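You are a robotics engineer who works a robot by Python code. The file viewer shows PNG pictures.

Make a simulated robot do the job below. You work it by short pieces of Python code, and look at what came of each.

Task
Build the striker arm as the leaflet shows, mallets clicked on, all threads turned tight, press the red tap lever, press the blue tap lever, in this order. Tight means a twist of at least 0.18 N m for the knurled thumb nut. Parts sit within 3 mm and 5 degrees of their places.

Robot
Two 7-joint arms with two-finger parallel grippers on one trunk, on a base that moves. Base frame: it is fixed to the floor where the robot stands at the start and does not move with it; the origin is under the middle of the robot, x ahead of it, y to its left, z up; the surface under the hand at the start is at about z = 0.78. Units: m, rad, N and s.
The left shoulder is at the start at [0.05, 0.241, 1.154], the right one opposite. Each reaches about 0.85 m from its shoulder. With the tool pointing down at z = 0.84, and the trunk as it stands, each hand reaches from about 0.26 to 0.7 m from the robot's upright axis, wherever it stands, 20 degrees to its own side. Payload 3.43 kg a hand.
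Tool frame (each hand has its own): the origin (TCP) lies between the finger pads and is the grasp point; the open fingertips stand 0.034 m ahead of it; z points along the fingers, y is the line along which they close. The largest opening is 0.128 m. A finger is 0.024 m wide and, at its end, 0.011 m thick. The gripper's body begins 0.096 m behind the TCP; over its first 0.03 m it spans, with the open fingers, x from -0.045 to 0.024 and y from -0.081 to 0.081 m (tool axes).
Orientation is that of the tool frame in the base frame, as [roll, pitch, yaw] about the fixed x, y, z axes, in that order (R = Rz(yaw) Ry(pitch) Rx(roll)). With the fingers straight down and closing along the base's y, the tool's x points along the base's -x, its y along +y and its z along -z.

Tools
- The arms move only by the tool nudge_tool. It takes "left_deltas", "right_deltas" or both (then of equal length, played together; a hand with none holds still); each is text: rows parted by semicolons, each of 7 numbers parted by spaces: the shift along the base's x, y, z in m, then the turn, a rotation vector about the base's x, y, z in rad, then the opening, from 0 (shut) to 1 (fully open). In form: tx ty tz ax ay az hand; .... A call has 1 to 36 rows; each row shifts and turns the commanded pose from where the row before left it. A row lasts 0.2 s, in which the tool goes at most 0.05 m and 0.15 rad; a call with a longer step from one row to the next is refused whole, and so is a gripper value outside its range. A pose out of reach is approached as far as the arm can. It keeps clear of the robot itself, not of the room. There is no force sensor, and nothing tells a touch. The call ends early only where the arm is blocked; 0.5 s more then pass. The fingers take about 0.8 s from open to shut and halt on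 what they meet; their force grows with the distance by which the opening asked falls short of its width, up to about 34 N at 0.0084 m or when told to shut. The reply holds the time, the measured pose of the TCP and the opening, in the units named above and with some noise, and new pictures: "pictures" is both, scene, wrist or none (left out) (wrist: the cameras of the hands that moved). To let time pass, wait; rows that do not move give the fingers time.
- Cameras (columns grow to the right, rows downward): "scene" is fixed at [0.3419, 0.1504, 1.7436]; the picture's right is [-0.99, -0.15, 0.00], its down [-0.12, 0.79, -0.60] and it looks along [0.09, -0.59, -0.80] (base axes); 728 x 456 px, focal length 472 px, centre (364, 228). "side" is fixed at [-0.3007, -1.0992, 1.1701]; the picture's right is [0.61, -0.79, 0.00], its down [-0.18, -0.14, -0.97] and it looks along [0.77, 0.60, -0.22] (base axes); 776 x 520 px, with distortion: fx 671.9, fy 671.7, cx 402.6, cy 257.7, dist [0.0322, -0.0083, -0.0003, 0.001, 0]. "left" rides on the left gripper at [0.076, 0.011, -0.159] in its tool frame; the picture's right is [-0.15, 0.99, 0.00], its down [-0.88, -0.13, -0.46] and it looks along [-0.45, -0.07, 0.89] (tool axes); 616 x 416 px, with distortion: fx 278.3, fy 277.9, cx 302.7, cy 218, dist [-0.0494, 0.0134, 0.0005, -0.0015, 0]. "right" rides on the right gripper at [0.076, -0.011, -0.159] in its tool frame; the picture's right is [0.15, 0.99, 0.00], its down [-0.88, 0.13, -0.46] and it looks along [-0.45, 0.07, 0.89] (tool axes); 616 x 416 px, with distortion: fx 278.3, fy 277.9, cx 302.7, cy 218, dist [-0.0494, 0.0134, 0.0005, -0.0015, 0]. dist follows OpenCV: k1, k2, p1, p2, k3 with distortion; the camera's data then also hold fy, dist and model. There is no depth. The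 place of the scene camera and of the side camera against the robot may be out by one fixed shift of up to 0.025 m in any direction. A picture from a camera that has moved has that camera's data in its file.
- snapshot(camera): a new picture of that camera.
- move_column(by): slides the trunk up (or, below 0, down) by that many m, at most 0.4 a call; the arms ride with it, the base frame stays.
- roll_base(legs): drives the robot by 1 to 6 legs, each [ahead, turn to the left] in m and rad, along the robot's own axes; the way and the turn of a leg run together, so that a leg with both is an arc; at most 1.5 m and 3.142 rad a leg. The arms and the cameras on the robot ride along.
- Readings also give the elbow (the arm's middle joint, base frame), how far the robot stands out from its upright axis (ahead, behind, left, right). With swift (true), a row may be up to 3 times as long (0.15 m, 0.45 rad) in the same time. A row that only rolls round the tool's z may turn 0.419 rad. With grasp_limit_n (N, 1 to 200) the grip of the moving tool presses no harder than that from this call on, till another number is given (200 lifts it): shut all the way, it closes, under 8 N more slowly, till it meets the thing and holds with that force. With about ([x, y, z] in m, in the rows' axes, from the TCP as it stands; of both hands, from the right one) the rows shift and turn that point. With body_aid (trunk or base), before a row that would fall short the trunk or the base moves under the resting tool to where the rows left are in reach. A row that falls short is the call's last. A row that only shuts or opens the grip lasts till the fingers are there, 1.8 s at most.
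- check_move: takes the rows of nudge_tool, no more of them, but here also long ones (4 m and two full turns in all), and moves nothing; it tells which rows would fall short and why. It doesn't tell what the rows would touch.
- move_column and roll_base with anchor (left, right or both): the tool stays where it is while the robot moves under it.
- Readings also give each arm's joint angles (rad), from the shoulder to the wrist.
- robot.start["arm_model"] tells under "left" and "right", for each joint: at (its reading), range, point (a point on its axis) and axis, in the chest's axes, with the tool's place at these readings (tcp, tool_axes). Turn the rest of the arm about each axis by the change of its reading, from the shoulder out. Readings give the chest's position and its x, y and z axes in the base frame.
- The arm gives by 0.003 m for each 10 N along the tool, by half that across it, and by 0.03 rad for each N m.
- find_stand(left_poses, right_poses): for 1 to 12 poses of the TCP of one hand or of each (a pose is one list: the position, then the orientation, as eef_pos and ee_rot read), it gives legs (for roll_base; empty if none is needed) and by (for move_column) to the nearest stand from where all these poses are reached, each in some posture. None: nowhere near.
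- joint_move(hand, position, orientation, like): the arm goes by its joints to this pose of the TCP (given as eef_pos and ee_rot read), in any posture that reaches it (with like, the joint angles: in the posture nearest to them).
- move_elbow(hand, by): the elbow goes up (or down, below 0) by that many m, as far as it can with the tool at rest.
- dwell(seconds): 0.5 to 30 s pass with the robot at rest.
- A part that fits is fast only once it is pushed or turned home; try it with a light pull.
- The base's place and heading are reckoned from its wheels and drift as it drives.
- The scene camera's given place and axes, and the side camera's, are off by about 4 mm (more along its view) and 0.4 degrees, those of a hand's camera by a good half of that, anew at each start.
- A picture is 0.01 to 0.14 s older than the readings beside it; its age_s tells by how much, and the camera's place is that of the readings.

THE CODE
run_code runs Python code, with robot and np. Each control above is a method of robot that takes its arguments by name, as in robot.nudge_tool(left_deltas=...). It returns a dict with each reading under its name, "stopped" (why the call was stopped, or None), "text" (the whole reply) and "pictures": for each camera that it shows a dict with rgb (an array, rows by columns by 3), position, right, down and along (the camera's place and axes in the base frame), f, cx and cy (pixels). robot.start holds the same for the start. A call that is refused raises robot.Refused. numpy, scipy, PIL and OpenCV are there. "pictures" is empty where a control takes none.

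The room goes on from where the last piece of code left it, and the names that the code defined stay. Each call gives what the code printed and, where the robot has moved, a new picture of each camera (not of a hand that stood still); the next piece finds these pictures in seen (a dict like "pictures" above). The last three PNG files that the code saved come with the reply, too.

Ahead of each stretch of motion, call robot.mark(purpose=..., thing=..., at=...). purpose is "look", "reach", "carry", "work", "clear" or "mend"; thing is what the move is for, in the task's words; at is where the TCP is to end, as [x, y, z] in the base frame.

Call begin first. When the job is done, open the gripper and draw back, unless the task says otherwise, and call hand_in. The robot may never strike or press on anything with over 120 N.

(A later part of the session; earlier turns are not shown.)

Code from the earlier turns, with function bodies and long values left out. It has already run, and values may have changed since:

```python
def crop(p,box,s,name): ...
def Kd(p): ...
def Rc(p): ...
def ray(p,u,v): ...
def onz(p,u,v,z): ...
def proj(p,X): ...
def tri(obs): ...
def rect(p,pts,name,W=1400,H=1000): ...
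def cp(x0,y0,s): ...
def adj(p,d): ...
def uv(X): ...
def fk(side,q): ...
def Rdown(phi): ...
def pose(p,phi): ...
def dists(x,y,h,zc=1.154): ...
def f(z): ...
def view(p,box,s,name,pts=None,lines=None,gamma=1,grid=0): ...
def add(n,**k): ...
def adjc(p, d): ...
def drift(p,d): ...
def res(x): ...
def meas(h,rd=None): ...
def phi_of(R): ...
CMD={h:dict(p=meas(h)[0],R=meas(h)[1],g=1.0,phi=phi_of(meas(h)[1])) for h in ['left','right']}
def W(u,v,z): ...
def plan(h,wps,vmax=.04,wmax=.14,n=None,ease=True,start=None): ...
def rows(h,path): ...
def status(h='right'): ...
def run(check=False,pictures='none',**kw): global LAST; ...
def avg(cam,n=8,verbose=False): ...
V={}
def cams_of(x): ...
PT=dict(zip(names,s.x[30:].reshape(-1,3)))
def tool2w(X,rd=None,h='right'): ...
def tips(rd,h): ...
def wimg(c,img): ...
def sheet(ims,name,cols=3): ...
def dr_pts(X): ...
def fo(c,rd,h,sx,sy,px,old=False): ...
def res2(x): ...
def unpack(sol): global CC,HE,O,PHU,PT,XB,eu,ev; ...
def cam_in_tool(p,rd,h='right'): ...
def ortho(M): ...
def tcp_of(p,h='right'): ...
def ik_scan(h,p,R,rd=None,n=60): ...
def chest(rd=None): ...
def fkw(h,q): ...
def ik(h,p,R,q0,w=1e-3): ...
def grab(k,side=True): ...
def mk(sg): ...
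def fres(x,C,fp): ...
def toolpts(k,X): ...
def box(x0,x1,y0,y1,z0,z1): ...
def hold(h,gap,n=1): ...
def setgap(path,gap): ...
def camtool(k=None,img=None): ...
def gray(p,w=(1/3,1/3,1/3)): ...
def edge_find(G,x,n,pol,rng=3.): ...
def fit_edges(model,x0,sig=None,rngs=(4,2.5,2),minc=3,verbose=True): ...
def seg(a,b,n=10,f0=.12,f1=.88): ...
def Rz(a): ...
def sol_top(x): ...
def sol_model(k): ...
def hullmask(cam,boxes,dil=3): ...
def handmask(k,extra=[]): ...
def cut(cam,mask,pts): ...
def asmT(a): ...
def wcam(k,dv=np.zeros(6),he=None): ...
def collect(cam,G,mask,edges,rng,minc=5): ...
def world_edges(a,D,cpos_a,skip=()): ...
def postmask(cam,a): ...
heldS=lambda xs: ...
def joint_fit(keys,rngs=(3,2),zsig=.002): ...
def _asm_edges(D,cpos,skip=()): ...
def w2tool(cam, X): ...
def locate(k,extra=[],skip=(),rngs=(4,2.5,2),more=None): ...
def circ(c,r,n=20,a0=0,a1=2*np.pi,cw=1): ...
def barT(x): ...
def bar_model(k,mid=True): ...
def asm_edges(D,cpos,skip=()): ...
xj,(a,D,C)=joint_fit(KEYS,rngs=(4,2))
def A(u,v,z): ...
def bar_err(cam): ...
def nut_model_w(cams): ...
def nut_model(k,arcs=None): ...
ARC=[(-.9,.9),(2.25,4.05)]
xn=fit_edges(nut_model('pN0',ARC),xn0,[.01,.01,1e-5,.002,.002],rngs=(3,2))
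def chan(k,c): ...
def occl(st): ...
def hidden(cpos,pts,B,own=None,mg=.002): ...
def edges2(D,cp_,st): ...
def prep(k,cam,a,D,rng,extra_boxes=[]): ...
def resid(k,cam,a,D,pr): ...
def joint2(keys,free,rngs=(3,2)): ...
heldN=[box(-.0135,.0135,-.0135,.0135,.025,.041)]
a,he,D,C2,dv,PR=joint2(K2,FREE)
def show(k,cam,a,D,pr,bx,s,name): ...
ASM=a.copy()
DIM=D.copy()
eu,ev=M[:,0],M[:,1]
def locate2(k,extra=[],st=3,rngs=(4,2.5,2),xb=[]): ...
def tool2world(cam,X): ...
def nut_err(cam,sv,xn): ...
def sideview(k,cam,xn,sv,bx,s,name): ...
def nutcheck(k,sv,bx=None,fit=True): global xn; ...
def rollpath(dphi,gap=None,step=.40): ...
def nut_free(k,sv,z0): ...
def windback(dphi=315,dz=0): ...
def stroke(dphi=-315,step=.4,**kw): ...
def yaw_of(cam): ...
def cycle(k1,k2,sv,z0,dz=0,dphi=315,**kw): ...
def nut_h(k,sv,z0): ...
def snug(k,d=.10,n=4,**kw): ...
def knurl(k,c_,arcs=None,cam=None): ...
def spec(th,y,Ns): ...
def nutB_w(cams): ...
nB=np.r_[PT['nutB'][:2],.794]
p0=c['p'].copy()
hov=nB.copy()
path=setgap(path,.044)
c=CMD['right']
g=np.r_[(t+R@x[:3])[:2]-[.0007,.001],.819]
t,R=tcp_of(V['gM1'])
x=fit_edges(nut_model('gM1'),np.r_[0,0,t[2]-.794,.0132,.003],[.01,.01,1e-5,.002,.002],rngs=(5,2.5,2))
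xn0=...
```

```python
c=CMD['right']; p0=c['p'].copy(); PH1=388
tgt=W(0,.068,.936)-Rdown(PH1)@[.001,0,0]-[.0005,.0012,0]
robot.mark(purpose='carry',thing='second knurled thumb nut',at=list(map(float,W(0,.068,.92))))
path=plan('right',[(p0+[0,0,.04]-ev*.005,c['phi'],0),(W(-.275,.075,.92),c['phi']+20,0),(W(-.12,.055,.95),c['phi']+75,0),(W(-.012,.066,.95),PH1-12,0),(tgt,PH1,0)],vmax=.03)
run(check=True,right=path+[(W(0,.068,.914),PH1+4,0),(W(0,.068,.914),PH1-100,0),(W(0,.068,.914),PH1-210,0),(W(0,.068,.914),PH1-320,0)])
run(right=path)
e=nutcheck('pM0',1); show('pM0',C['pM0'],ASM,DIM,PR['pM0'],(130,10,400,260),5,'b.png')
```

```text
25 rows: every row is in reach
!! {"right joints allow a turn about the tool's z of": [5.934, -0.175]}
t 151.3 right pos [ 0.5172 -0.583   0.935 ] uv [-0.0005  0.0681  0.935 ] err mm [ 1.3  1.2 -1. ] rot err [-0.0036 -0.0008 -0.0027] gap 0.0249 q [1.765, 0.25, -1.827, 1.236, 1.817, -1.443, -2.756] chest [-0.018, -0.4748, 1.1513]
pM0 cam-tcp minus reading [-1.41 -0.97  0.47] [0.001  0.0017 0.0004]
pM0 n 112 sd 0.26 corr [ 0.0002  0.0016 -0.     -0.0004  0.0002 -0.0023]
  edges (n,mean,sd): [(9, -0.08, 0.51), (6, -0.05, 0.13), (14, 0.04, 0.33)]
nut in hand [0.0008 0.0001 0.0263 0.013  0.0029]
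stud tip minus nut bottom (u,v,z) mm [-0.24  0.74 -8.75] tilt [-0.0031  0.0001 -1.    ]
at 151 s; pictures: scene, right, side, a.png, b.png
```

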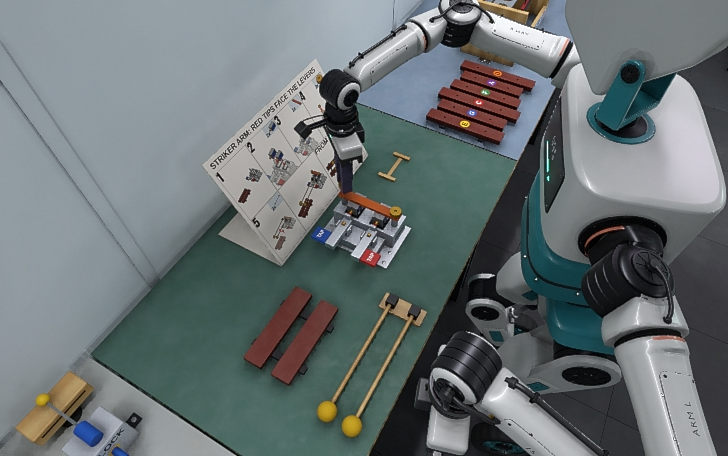

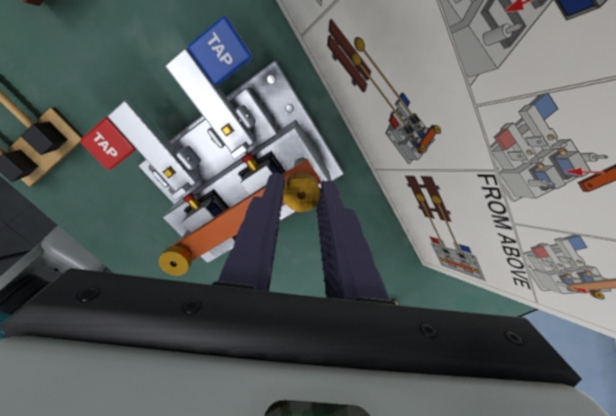

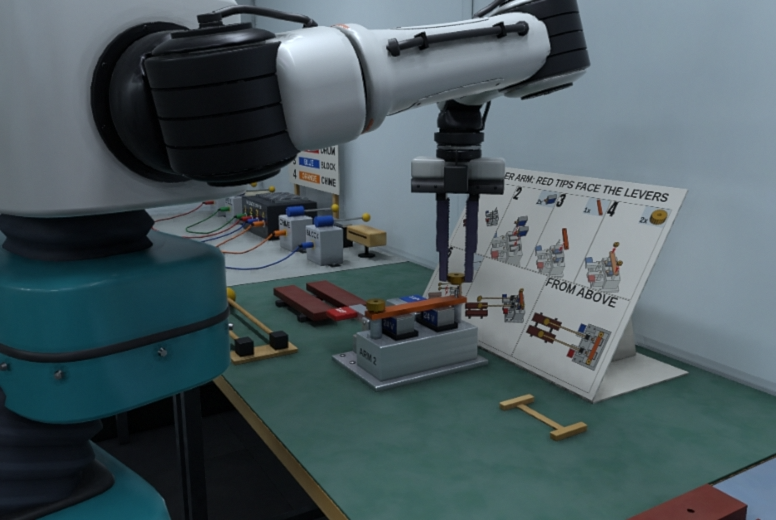

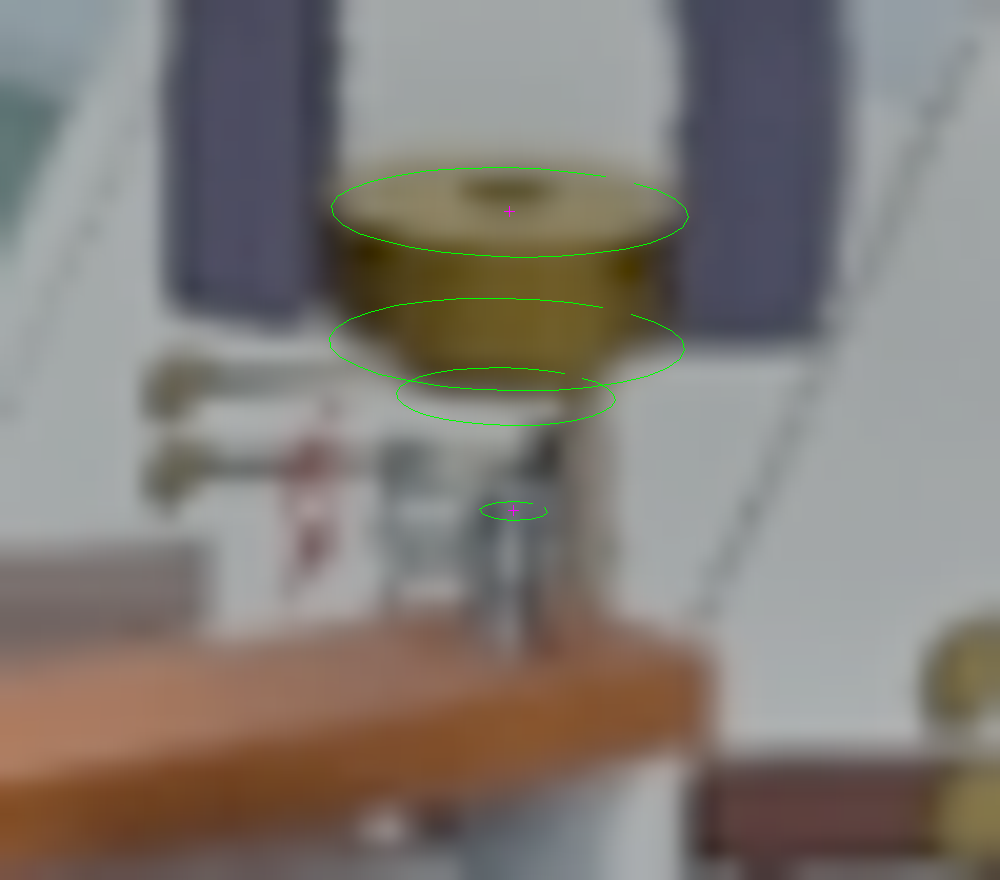

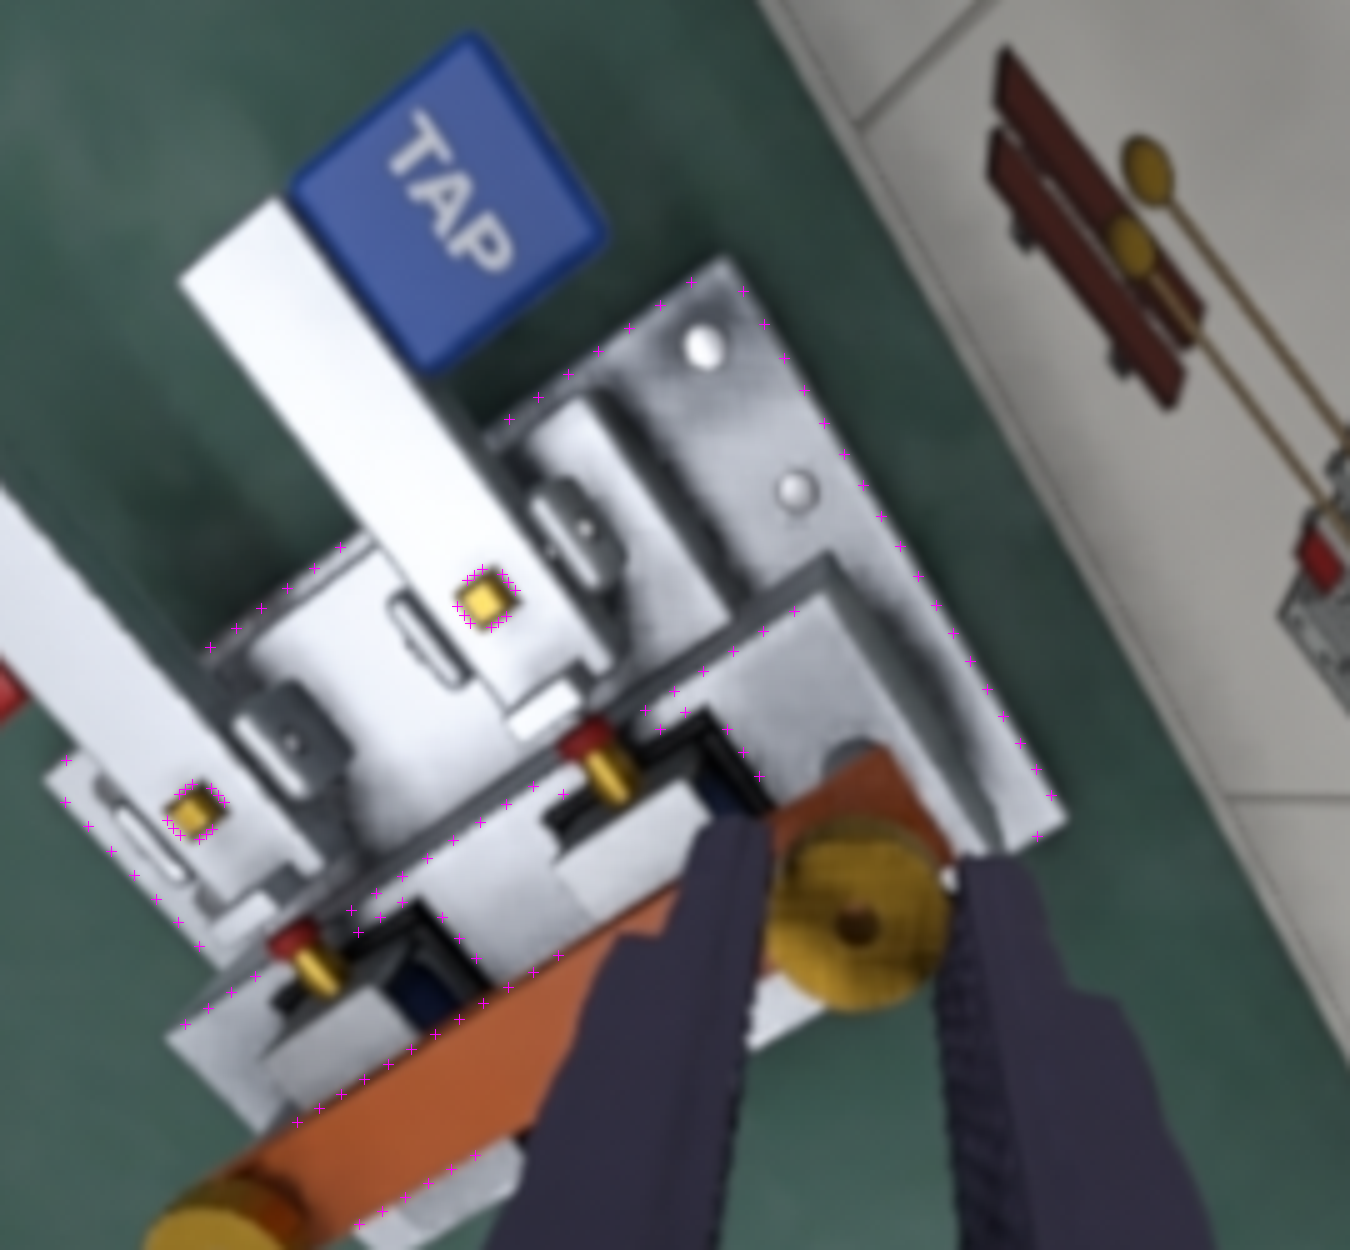

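```python
c=CMD['right']; tgt=c['p']+np.r_[e[:2]*.85,e[2]+.002]
run(right=plan('right',[(tgt,c['phi'],0)],vmax=.0035))
e=nutcheck('pM1',1)
```

```text
!! {"right joints allow a turn about the tool's z of": [5.934, -0.175]}
t 152.6 right pos [ 0.5181 -0.583   0.927 ] uv [-0.0002  0.0689  0.927 ] err mm [ 1.7  1.6 -2.2] rot err [-0.0042  0.0023 -0.0057] gap 0.0249 q [1.751, 0.25, -1.831, 1.23, 1.808, -1.433, -2.756] chest [-0.018, -0.4748, 1.1513]
pM1 cam-tcp minus reading [-0.29  0.76  1.08] [0.0003 0.001  0.0013]
pM1 n 107 sd 0.24 corr [-0.0008 -0.0007 -0.     -0.0009 -0.0002 -0.0019]
  edges (n,mean,sd): [(12, -0.13, 0.61), (6, 0.06, 0.24), (14, -0.01, 0.16)]
nut in hand [0.001  0.0002 0.0263 0.013  0.0032]
stud tip minus nut bottom (u,v,z) mm [ 0.02 -0.49 -1.36] tilt [-0.0056 -0.0012 -1.    ]
at 153 s; pictures: scene, right, side, a.png
```

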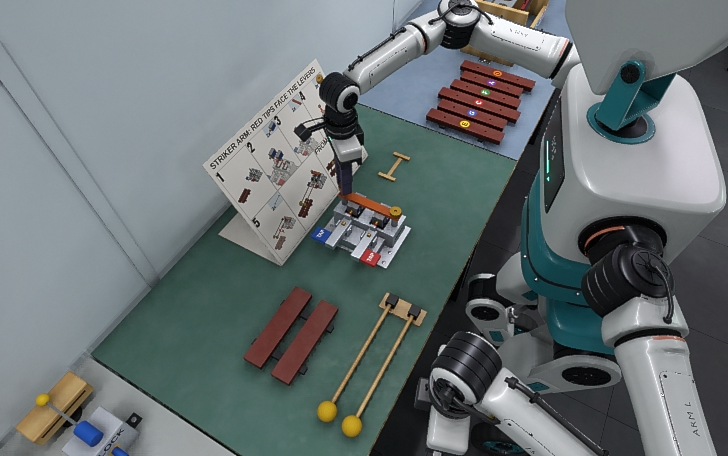

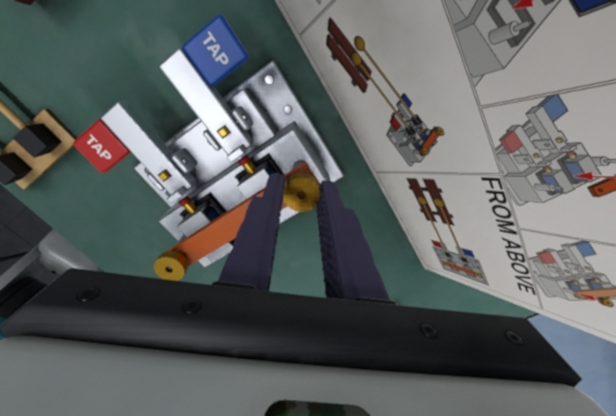

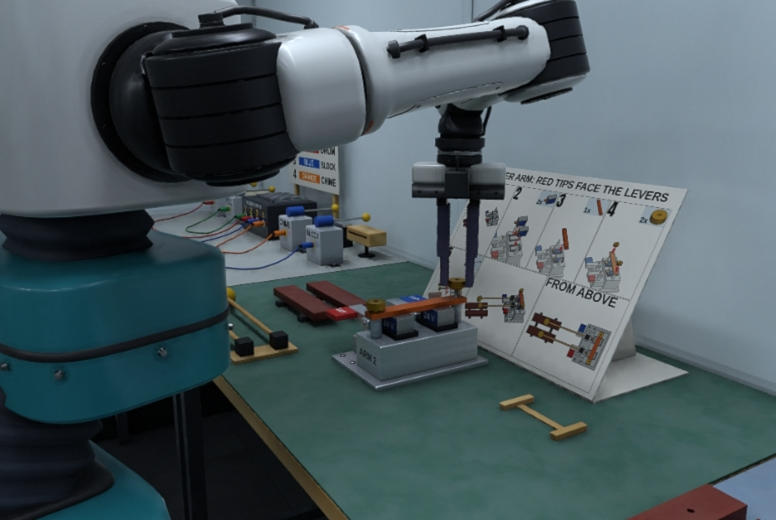

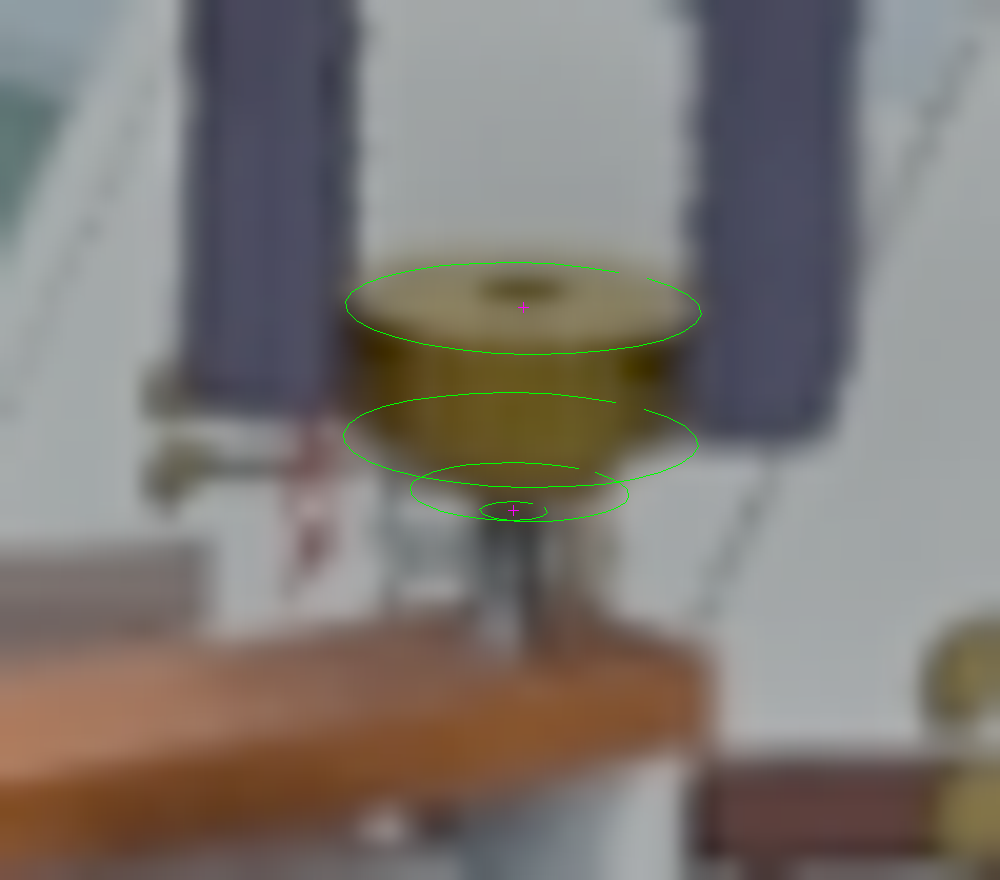

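```python
c=CMD['right']; p0=c['p']+np.r_[e[:2]*.9,0]
run(right=[(p0-[0,0,dz],c['phi'],0) for dz in(.0003,.0013,.0028,.0043,.0058)])
e=nutcheck('pM2',1)
if e[2]>.0025 and abs(xn[0]-xn0[0])<.0005:
    c=CMD['right']; p0=c['p'].copy(); tot=.007-e[2]+.0025; sh=c['R']@[.0005,0,0]
    run(right=[(p0-[0,0,tot*f]+sh*(f>.7),c['phi'],0) for f in(.25,.55,.8,1)])
    e=nutcheck('pM3',1)
```

```text
!! {"right joints allow a turn about the tool's z of": [5.934, -0.175]}
t 153.9 right pos [ 0.5167 -0.5839  0.9254] uv [-0.0015  0.0679  0.9254] err mm [0.7 0.5 2. ] rot err [-0.0042  0.0023 -0.0057] gap 0.0249 q [1.744, 0.25, -1.833, 1.232, 1.803, -1.428, -2.754] chest [-0.018, -0.4747, 1.1513]
pM2 cam-tcp minus reading [ 1.36  1.18 -1.27] [ 0.0001 -0.0016  0.0021]
pM2 n 107 sd 0.24 corr [-0.0014 -0.      0.0002 -0.0006  0.0005 -0.0023]
  edges (n,mean,sd): [(12, -0.13, 0.56), (7, 0.24, 0.71), (14, -0.0, 0.11)]
nut in hand [0.001  0.0001 0.0263 0.013  0.0031]
stud tip minus nut bottom (u,v,z) mm [-0.04 -0.03  2.29] tilt [-0.0048  0.0006 -1.    ]
at 154 s; pictures: scene, right, side, a.png
```

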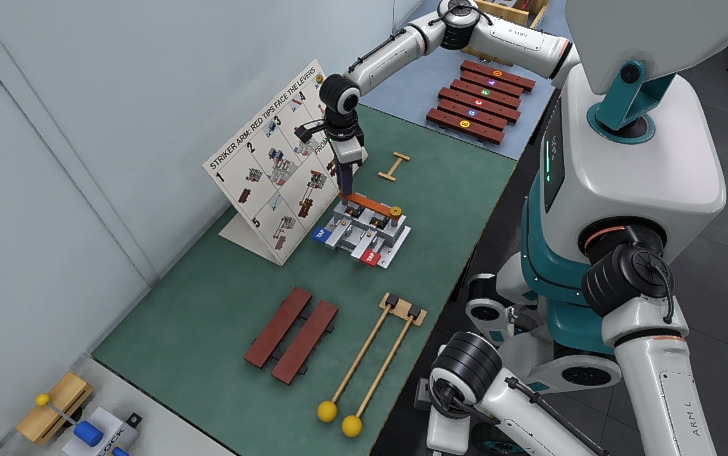

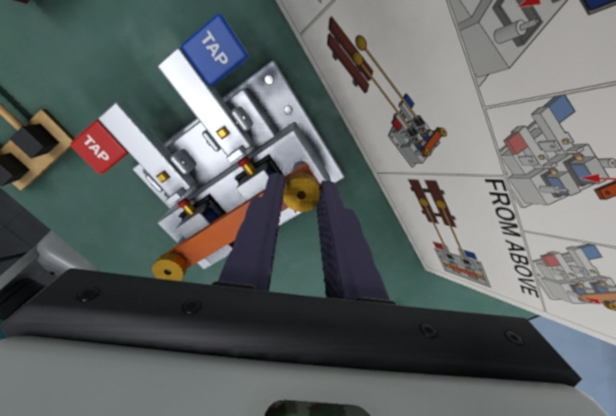

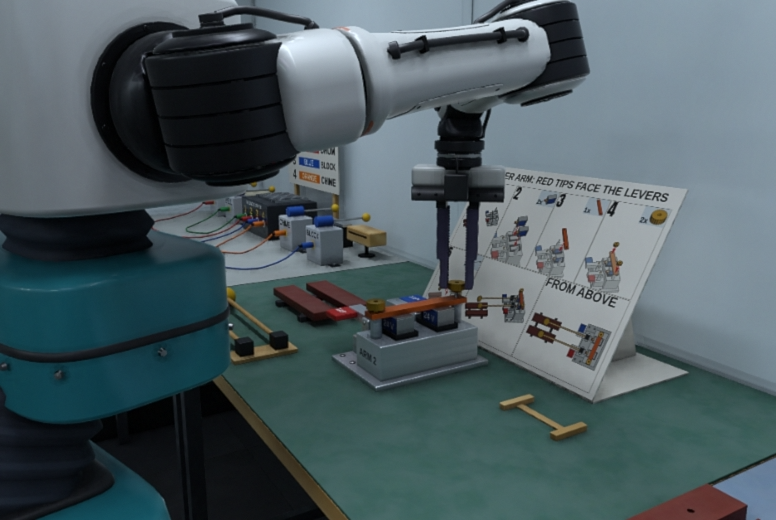

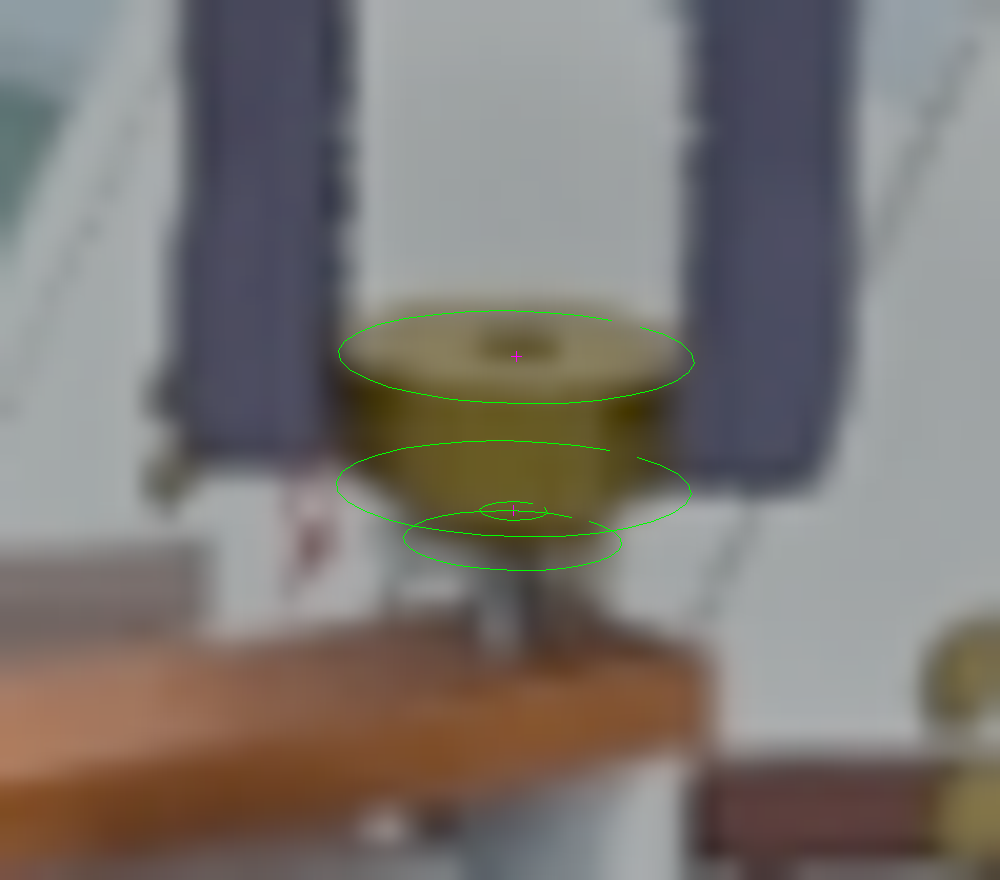

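```python
c=CMD['right']; p0=c['p'].copy(); tot=p0[2]-.9168; sh=c['R']@[.0006,0,0]
run(right=[(p0-[0,0,tot*f]+sh*(f>.9),c['phi'],0) for f in(.2,.45,.7,.88,1)])
e=nutcheck('pM3',1)
```

```text
!! {"right joints allow a turn about the tool's z of": [5.934, -0.175]}
t 155.1 right pos [ 0.5165 -0.5829  0.9192] uv [-0.0006  0.0674  0.9192] err mm [-0.1  1.3  2.4] rot err [-0.0059  0.0014 -0.0047] gap 0.0249 q [1.735, 0.248, -1.833, 1.232, 1.794, -1.424, -2.751] chest [-0.0185, -0.4748, 1.1514]
pM3 cam-tcp minus reading [0.38 0.1  2.09] [-0.0007  0.0016  0.0007]
pM3 n 103 sd 0.29 corr [-0.0006 -0.     -0.0012 -0.0005 -0.0005 -0.0024]
  edges (n,mean,sd): [(12, -0.24, 0.59), (7, 0.25, 0.6), (14, -0.0, 0.15)]
nut in hand [0.0009 0.0001 0.0263 0.013  0.003 ]
stud tip minus nut bottom (u,v,z) mm [0.16 0.18 6.65] tilt [-0.0075  0.0002 -1.    ]
at 155 s; pictures: scene, right, side, a.png
```

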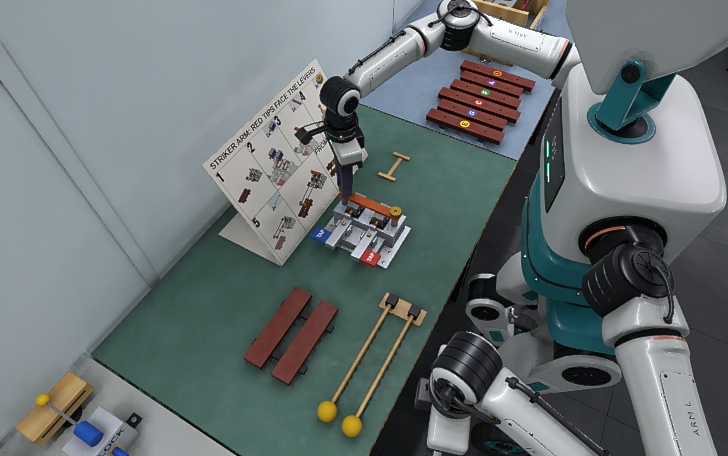

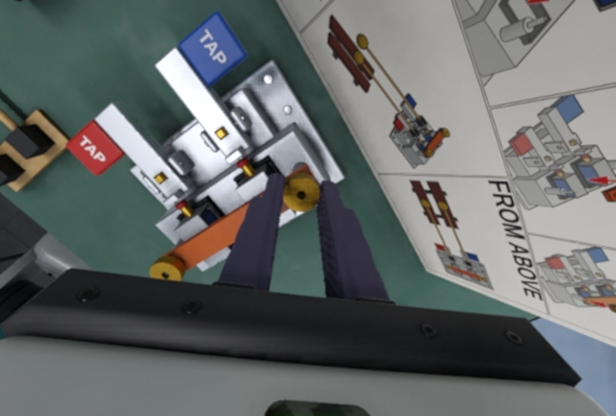

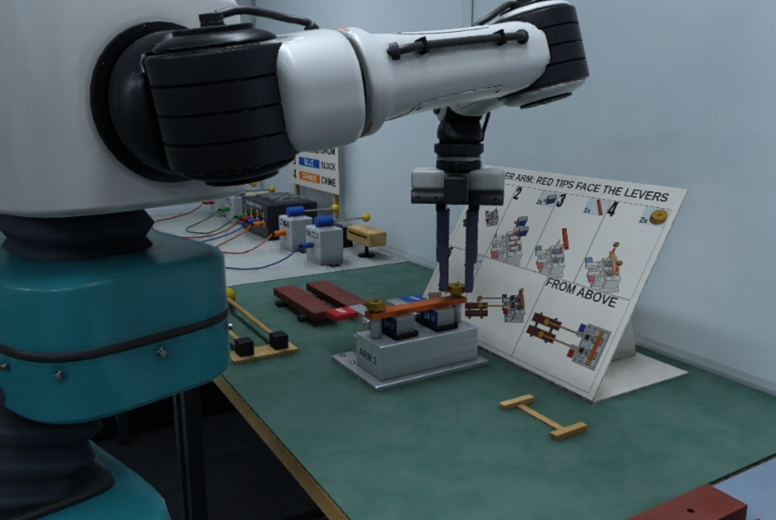

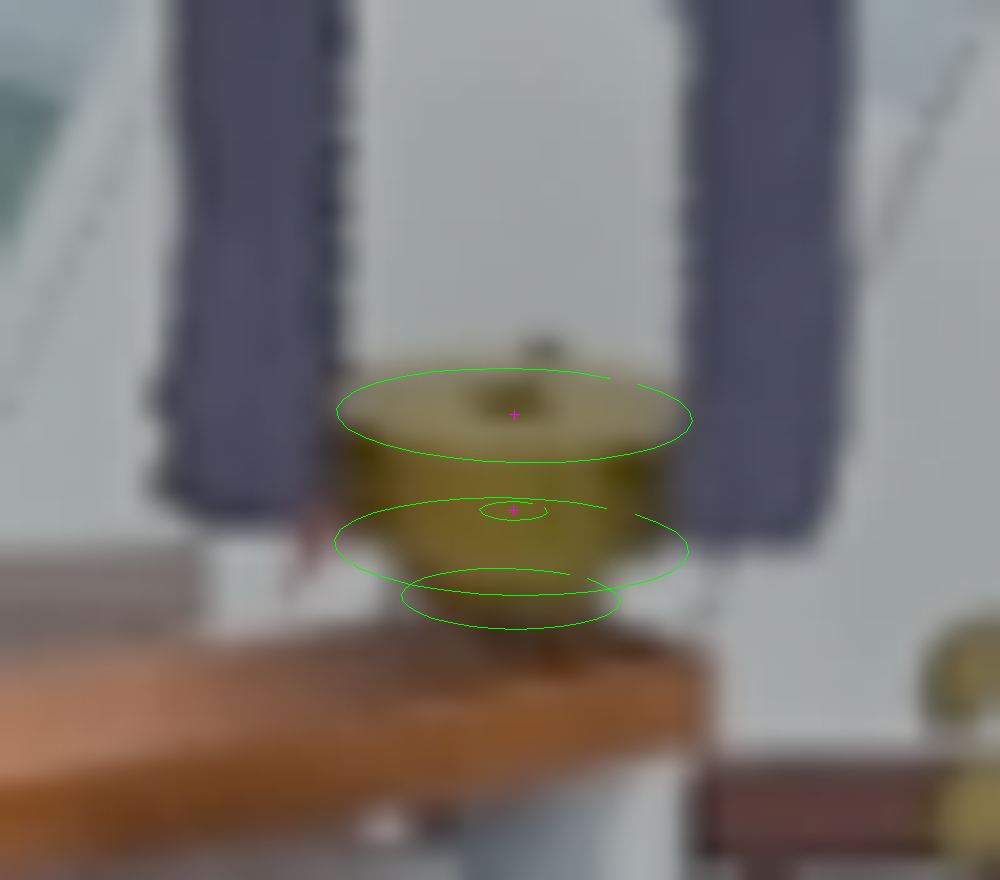

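```python
robot.mark(purpose='work',thing='second knurled thumb nut',at=list(map(float,W(0,.068,.914))))
run(right=rollpath(-320))
grab('tM0',False); locate2('tM0',heldN)
x=cycle('tM1','tM2',1,.054,0,320)
for k,z in[('pM3',.055),('tM0',.054),('tM1',.054),('tM2',.053)]: print(k,np.round(nut_h(k,1,z)*1e3,2))
```

```text
!! {"right joints allow a turn about the tool's z of": [0.349, -5.76]}
t 158.5 right pos [ 0.5167 -0.5845  0.92  ] uv [-0.0021  0.0681  0.92  ] err mm [ 0.1 -0.3  3.2] rot err [-0.0047 -0.0009 -0.0028] gap 0.0249 q [1.948, 0.143, -2.227, 1.234, 2.159, -1.187, 2.731] chest [-0.0187, -0.4746, 1.1548]
tM0 cam-tcp minus reading [ 0.3   0.77 -0.87] [-0.0014 -0.001   0.0014]
tM0 n 124 sd 0.33 corr [-0.0001  0.0007 -0.0001 -0.001   0.0006 -0.0021]
!! {"right joints allow a turn about the tool's z of": [5.934, -0.175]}
t 162.3 right pos [ 0.517  -0.5837  0.9173] uv [-0.0012  0.0681  0.9173] err mm [0.4 0.5 0.5] rot err [-0.0036 -0.0008  0.0053] gap 0.0399 q [1.695, 0.258, -1.773, 1.241, 1.738, -1.45, -2.749] chest [-0.0175, -0.4749, 1.1509]
tM1 cam-tcp minus reading [-0.4   1.26 -0.66] [-0.0003  0.0017  0.0014]
tM1 n 93 sd 0.24 corr [-0.0007  0.0005  0.     -0.0009 -0.0007 -0.0034]
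  edges (n,mean,sd): [(22, 0.06, 0.65), (12, 0.0, 0.09)]
nut top above block mm 54.74 [ 0.0001 -0.0001  0.0547  0.0131  0.003 ] in tool [[0.001  0.0012 0.0235]]
!! {"right joints allow a turn about the tool's z of": [0.349, -5.76]}
t 166.5 right pos [ 0.5167 -0.5846  0.9159] uv [-0.0021  0.0682  0.9159] err mm [ 0.1 -0.4 -0.9] rot err [-0.0043  0.     -0.0088] gap 0.0247 q [1.932, 0.15, -2.206, 1.234, 2.131, -1.199, 2.749] chest [-0.0187, -0.4747, 1.1547]
tM2 cam-tcp minus reading [-0.35  0.39  0.55] [-0.0043  0.0002  0.002 ]
tM2 n 125 sd 0.33 corr [ 0.0005  0.0011 -0.0005 -0.0002  0.0003 -0.0022]
tcp height above block 0.07746603436294697 before 0.0782255642631694 yaw lag -0.009
pM3 [55.96 13.    2.99]
tM0 [54.58 13.18  2.95]
tM1 [54.74 13.08  2.98]
tM2 [53.58 13.18  3.01]
at 166 s; pictures: scene, right, side, b.png
```

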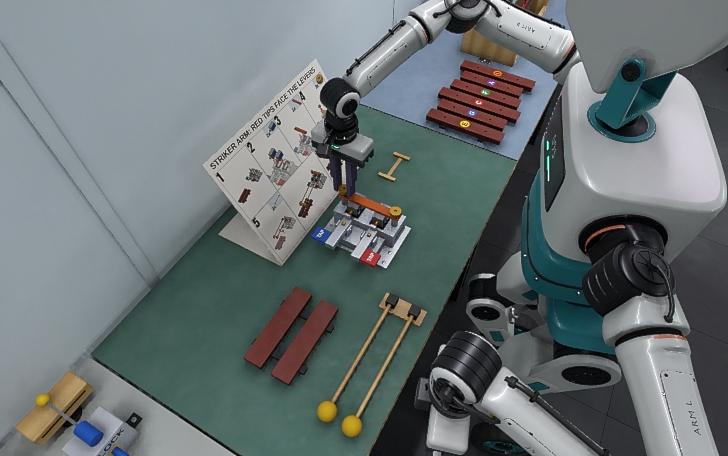

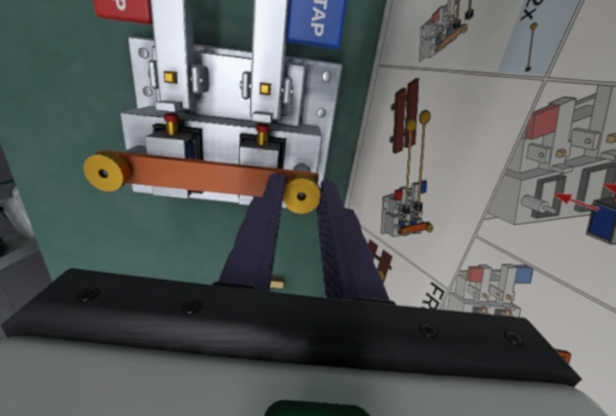

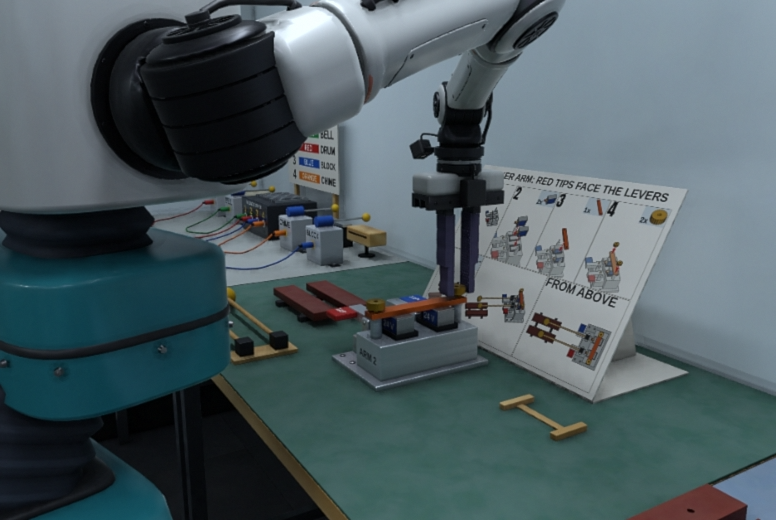

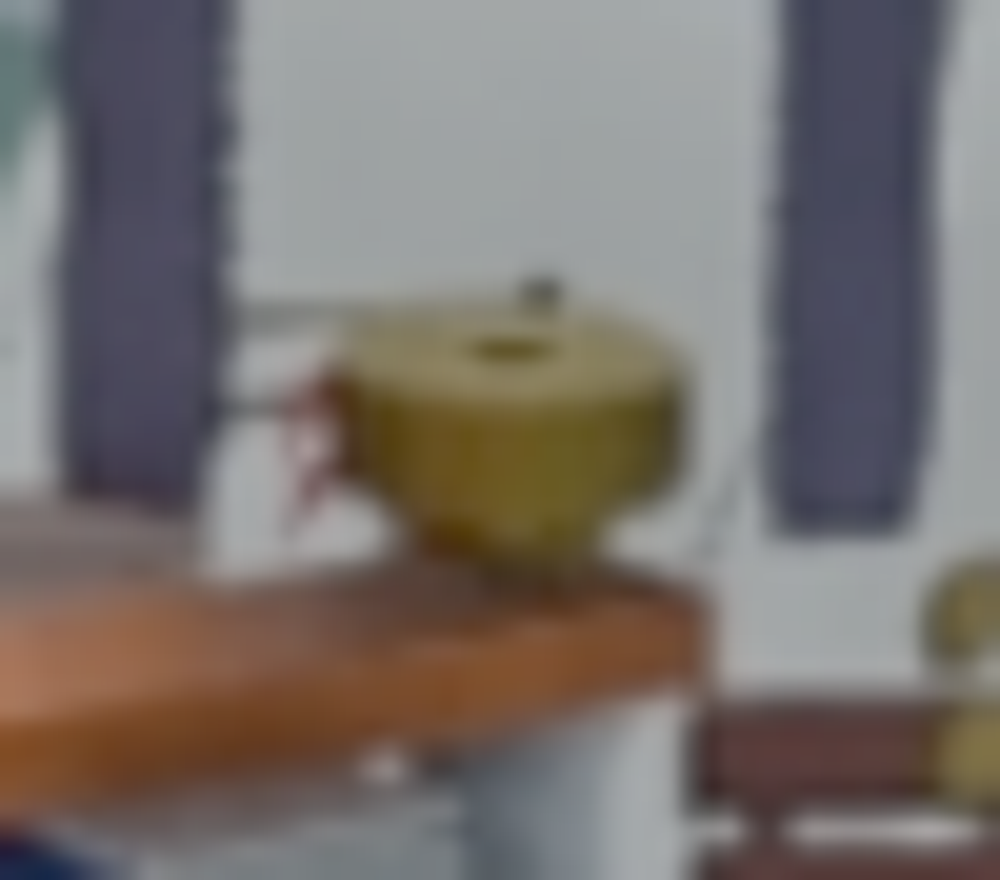

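```python
def windback(dphi=315,dz=0):
    c=CMD['right']; path=[(c['p'].copy(),c['phi'],.040/.128)]+rollpath(dphi,.040)
    if np.any(dz): path.append((c['p']+(np.array(dz) if np.ndim(dz) else np.array([0,0,-dz])),path[-1][1],.040/.128))
    run(right=path)
x=cycle('tM3','tM4',1,.0536,Rdown(PH1)@[.0005,.0006,.0008],320)
x=cycle('tM5','tM6',1,.0527,.0009,320)
for k,z in[('tM3',.0536),('tM4',.0527),('tM5',.0527),('tM6',.0518)]: print(k,np.round(nut_h(k,1,z)*1e3,2))
```

```text
!! {"right joints allow a turn about the tool's z of": [5.934, -0.175]}
t 170.8 right pos [ 0.5173 -0.583   0.9159] uv [-0.0004  0.0681  0.9159] err mm [ 0.   1.5 -0.1] rot err [-0.0041  0.0001  0.0023] gap 0.0397 q [1.689, 0.257, -1.772, 1.232, 1.733, -1.452, -2.751] chest [-0.0185, -0.4747, 1.1525]
tM3 cam-tcp minus reading [ 0.04  0.67 -0.03] [-0.0009  0.0005 -0.0002]
tM3 n 93 sd 0.24 corr [-0.0002 -0.0002  0.     -0.0011 -0.0004 -0.0006]
  edges (n,mean,sd): [(22, 0.08, 0.63), (12, 0.01, 0.22)]
nut top above block mm 54.2 [ 0.     -0.0001  0.0542  0.0131  0.0031] in tool [[ 0.0002 -0.0002  0.0233]]
!! {"right joints allow a turn about the tool's z of": [0.349, -5.76]}
t 175.2 right pos [ 0.5173 -0.5847  0.916 ] uv [-0.002   0.0688  0.916 ] err mm [ 0.  -0.2  0. ] rot err [ 0.0034  0.0003 -0.0018] gap 0.0243 q [1.923, 0.159, -2.19, 1.234, 2.122, -1.201, 2.744] chest [-0.0174, -0.4751, 1.1551]
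tM4 cam-tcp minus reading [1.27 2.58 0.  ] [-0.0033  0.0001 -0.0002]
tM4 n 121 sd 0.3 corr [-0.0011  0.     -0.0005 -0.0004  0.0004 -0.0032]
tcp height above block 0.0770909606098894 before 0.07746222548195647 yaw lag -0.0052
!! {"right joints allow a turn about the tool's z of": [5.934, -0.175]}
t 179.5 right pos [ 0.5174 -0.5848  0.9163] uv [-0.0021  0.0689  0.9163] err mm [ 0.1 -0.3  1.2] rot err [-0.      0.0034  0.0043] gap 0.0402 q [1.686, 0.258, -1.763, 1.229, 1.733, -1.457, -2.756] chest [-0.0185, -0.4752, 1.1509]
tM5 cam-tcp minus reading [ 0.17  2.51 -1.16] [ 0.0014 -0.0001 -0.0009]
tM5 n 93 sd 0.26 corr [-0.0002  0.0001  0.0004 -0.0021 -0.0002 -0.0008]
  edges (n,mean,sd): [(20, 0.05, 0.43), (12, 0.0, 0.1)]
nut top above block mm 53.22 [ 0.     -0.0001  0.0532  0.0131  0.003 ] in tool [[0.     0.0001 0.0239]]
!! {"right joints allow a turn about the tool's z of": [0.349, -5.76]}
t 183.6 right pos [ 0.5174 -0.5847  0.9156] uv [-0.002   0.0689  0.9156] err mm [ 0.1 -0.2  0.5] rot err [ 0.0014  0.0033 -0.0028] gap 0.0242 q [1.92, 0.157, -2.19, 1.229, 2.124, -1.204, 2.74] chest [-0.0173, -0.475, 1.1545]
tM6 cam-tcp minus reading [ 0.    3.4  -1.15] [0.0002 0.0005 0.0018]
tM6 n 120 sd 0.31 corr [ 0.     -0.0006  0.0003 -0.0021  0.0002 -0.0018]
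tcp height above block 0.07649901503099588 before 0.07716095955529245 yaw lag -0.0028
tM3 [54.17 13.08  3.08]
tM4 [52.75 13.16  3.05]
tM5 [53.32 13.08  2.97]
tM6 [51.8  13.15  3.18]
at 184 s; pictures: scene, side, b.png
```

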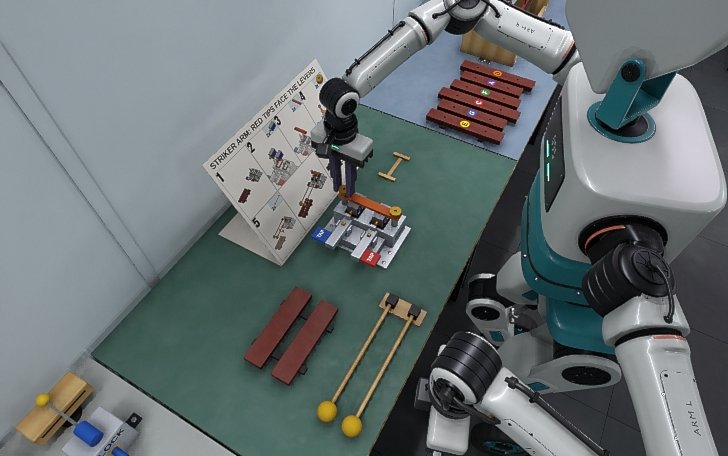

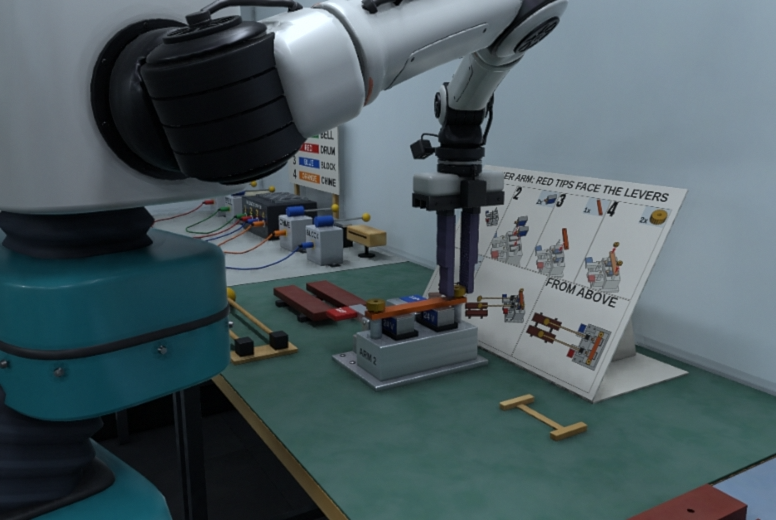

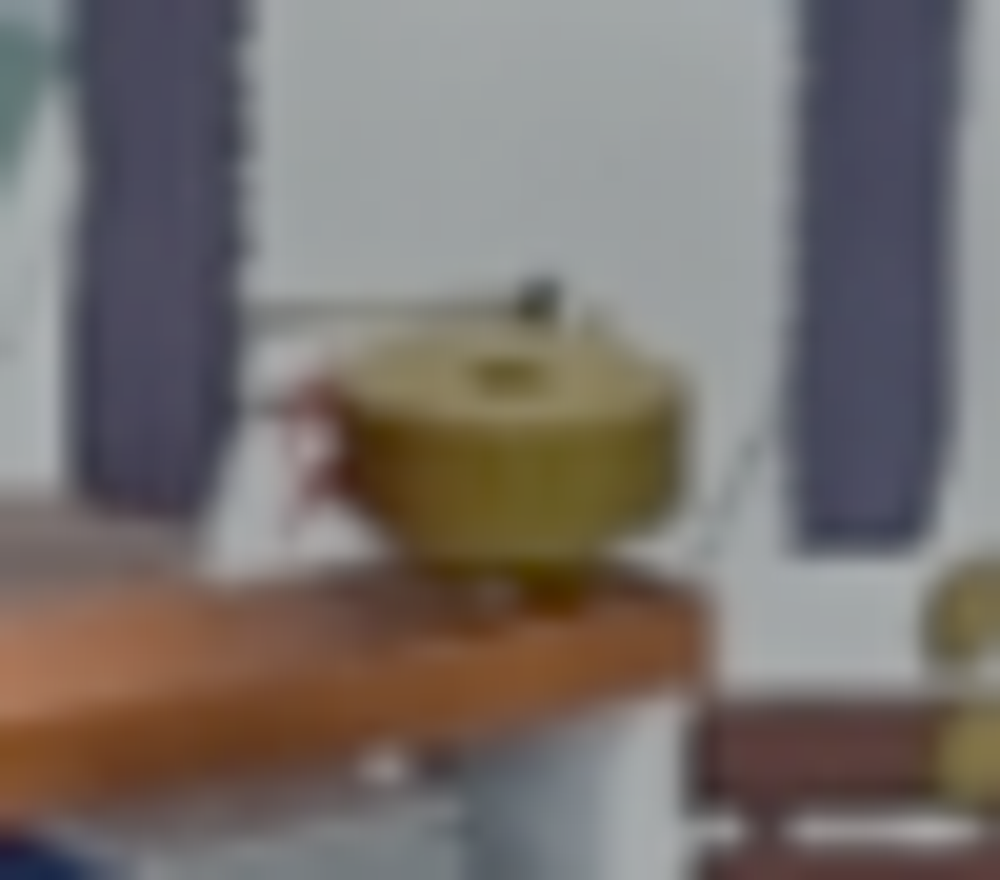

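```python
def finalstroke(total=322):
    c=CMD['right']; steps=[.2]; slow=[.2,.1,.05,.03,.025,.025]; rest=np.radians(total)-sum(steps)-sum(slow); n=int(np.ceil(rest/.4)); steps+= [rest/n]*n+slow
    run(right=[(c['p'].copy(),c['phi'],0)]+[(c['p'].copy(),c['phi']-np.degrees(a_),0) for a_ in np.cumsum(steps)])
def lag(k): return round((yaw_of(C[k])-np.radians(CMD['right']['phi'])+np.pi)%(2*np.pi)-np.pi,4)
windback(320,.0007); x=nut_free('tM7',1,.052)
finalstroke(); grab('tM8'); locate2('tM8',heldN); print('lag',lag('tM8'),np.round(nut_h('tM8',1,.051)*1e3,2))
```

```text
!! {"right joints allow a turn about the tool's z of": [5.934, -0.175]}
t 188.2 right pos [ 0.5171 -0.5824  0.9163] uv [0.     0.0677 0.9163] err mm [-0.2  2.1  1.9] rot err [-0.0023  0.001   0.0003] gap 0.0397 q [1.67, 0.258, -1.744, 1.232, 1.71, -1.466, -2.747] chest [-0.0175, -0.4749, 1.1541]
tM7 cam-tcp minus reading [ 0.22  0.14 -0.74] [0.0005 0.0017 0.0024]
tM7 n 91 sd 0.24 corr [-0.0004  0.0009 -0.0001 -0.0014 -0.0008 -0.003 ]
  edges (n,mean,sd): [(20, 0.05, 0.5), (12, -0.05, 0.36)]
nut top above block mm 52.45 [ 0.     -0.0001  0.0524  0.0131  0.003 ] in tool [[-0.0001  0.0012  0.0245]]
!! {"right joints allow a turn about the tool's z of": [0.349, -5.76]}
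t 193.5 right pos [ 0.517  -0.5845  0.9147] uv [-0.0019  0.0684  0.9147] err mm [-0.3 -0.   0.3] rot err [ 0.003  -0.0007  0.0071] gap 0.0246 q [1.92, 0.164, -2.178, 1.236, 2.112, -1.208, 2.773] chest [-0.0178, -0.4739, 1.1512]
tM8 cam-tcp minus reading [ 0.62  2.08 -1.26] [-0.001  -0.0001 -0.0002]
tM8 n 121 sd 0.3 corr [-0.0003  0.0003  0.0005 -0.0014  0.0006 -0.0018]
lag 0.0051 [51.35 13.16  3.25]
at 194 s; pictures: scene, side
```

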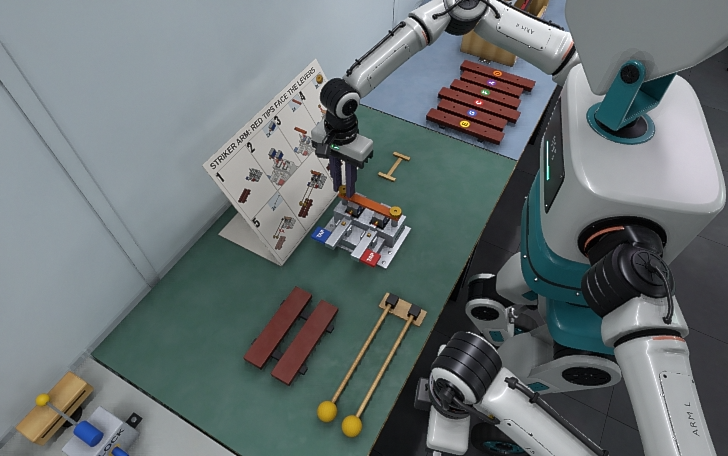

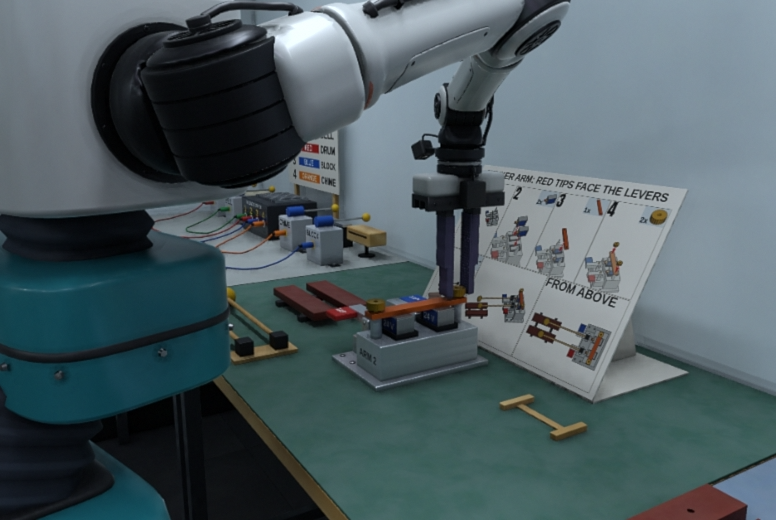

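```python
snug('tM9',d=.18,n=5); l1_=lag('tM9'); print(np.round(nut_h('tM9',1,.051)*1e3,2))
run(right=hold('right',.040))
x=nut_free('tM10',1,.0512); print('lags',l1_,lag('tM10'))
view(V['tM10_side'],(350,270,490,360),9,'b.png',gamma=.7)
view(V['tM10'],(70,20,370,240),4.5,'a.png')
```

```text
!! {"right joints allow a turn about the tool's z of": [0.175, -5.934]}
t 194.8 right pos [ 0.5171 -0.5845  0.9149] uv [-0.0019  0.0685  0.9149] err mm [-0.2 -0.   0.5] rot err [0.0031 0.001  0.0101] gap 0.0238 q [1.927, 0.157, -2.192, 1.232, 2.128, -1.203, 2.943] chest [-0.0178, -0.4739, 1.1513]
tM9 cam-tcp minus reading [-0.24  2.38 -0.55] [ 0.0011  0.0001 -0.0013]
tM9 n 120 sd 0.32 corr [ 0.0001  0.0002 -0.0002 -0.0031  0.     -0.0001]
yaw lag 0.0087
[51.53 13.15  3.18]
!! {"right joints allow a turn about the tool's z of": [0.175, -5.934]}
t 196.1 right pos [ 0.5172 -0.5847  0.9151] uv [-0.0021  0.0687  0.9151] err mm [-0.1 -0.2  0.7] rot err [0.0037 0.0018 0.0001] gap 0.04 q [1.927, 0.157, -2.192, 1.23, 2.128, -1.204, 2.95] chest [-0.0179, -0.4738, 1.1513]
tM10 cam-tcp minus reading [2.41 1.38 1.25] [-0.0025 -0.0008  0.0006]
tM10 n 117 sd 0.35 corr [-0.0024  0.0009 -0.0017 -0.0005  0.0001 -0.0022]
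  edges (n,mean,sd): [(24, -0.02, 0.67), (12, -0.02, 0.2)]
nut top above block mm 51.45 [ 0.     -0.0004  0.0514  0.0132  0.0032] in tool [[0.0001 0.0003 0.0248]]
lags 0.0087 -0.0014
at 196 s; pictures: scene, right, side, b.png, a.png
```

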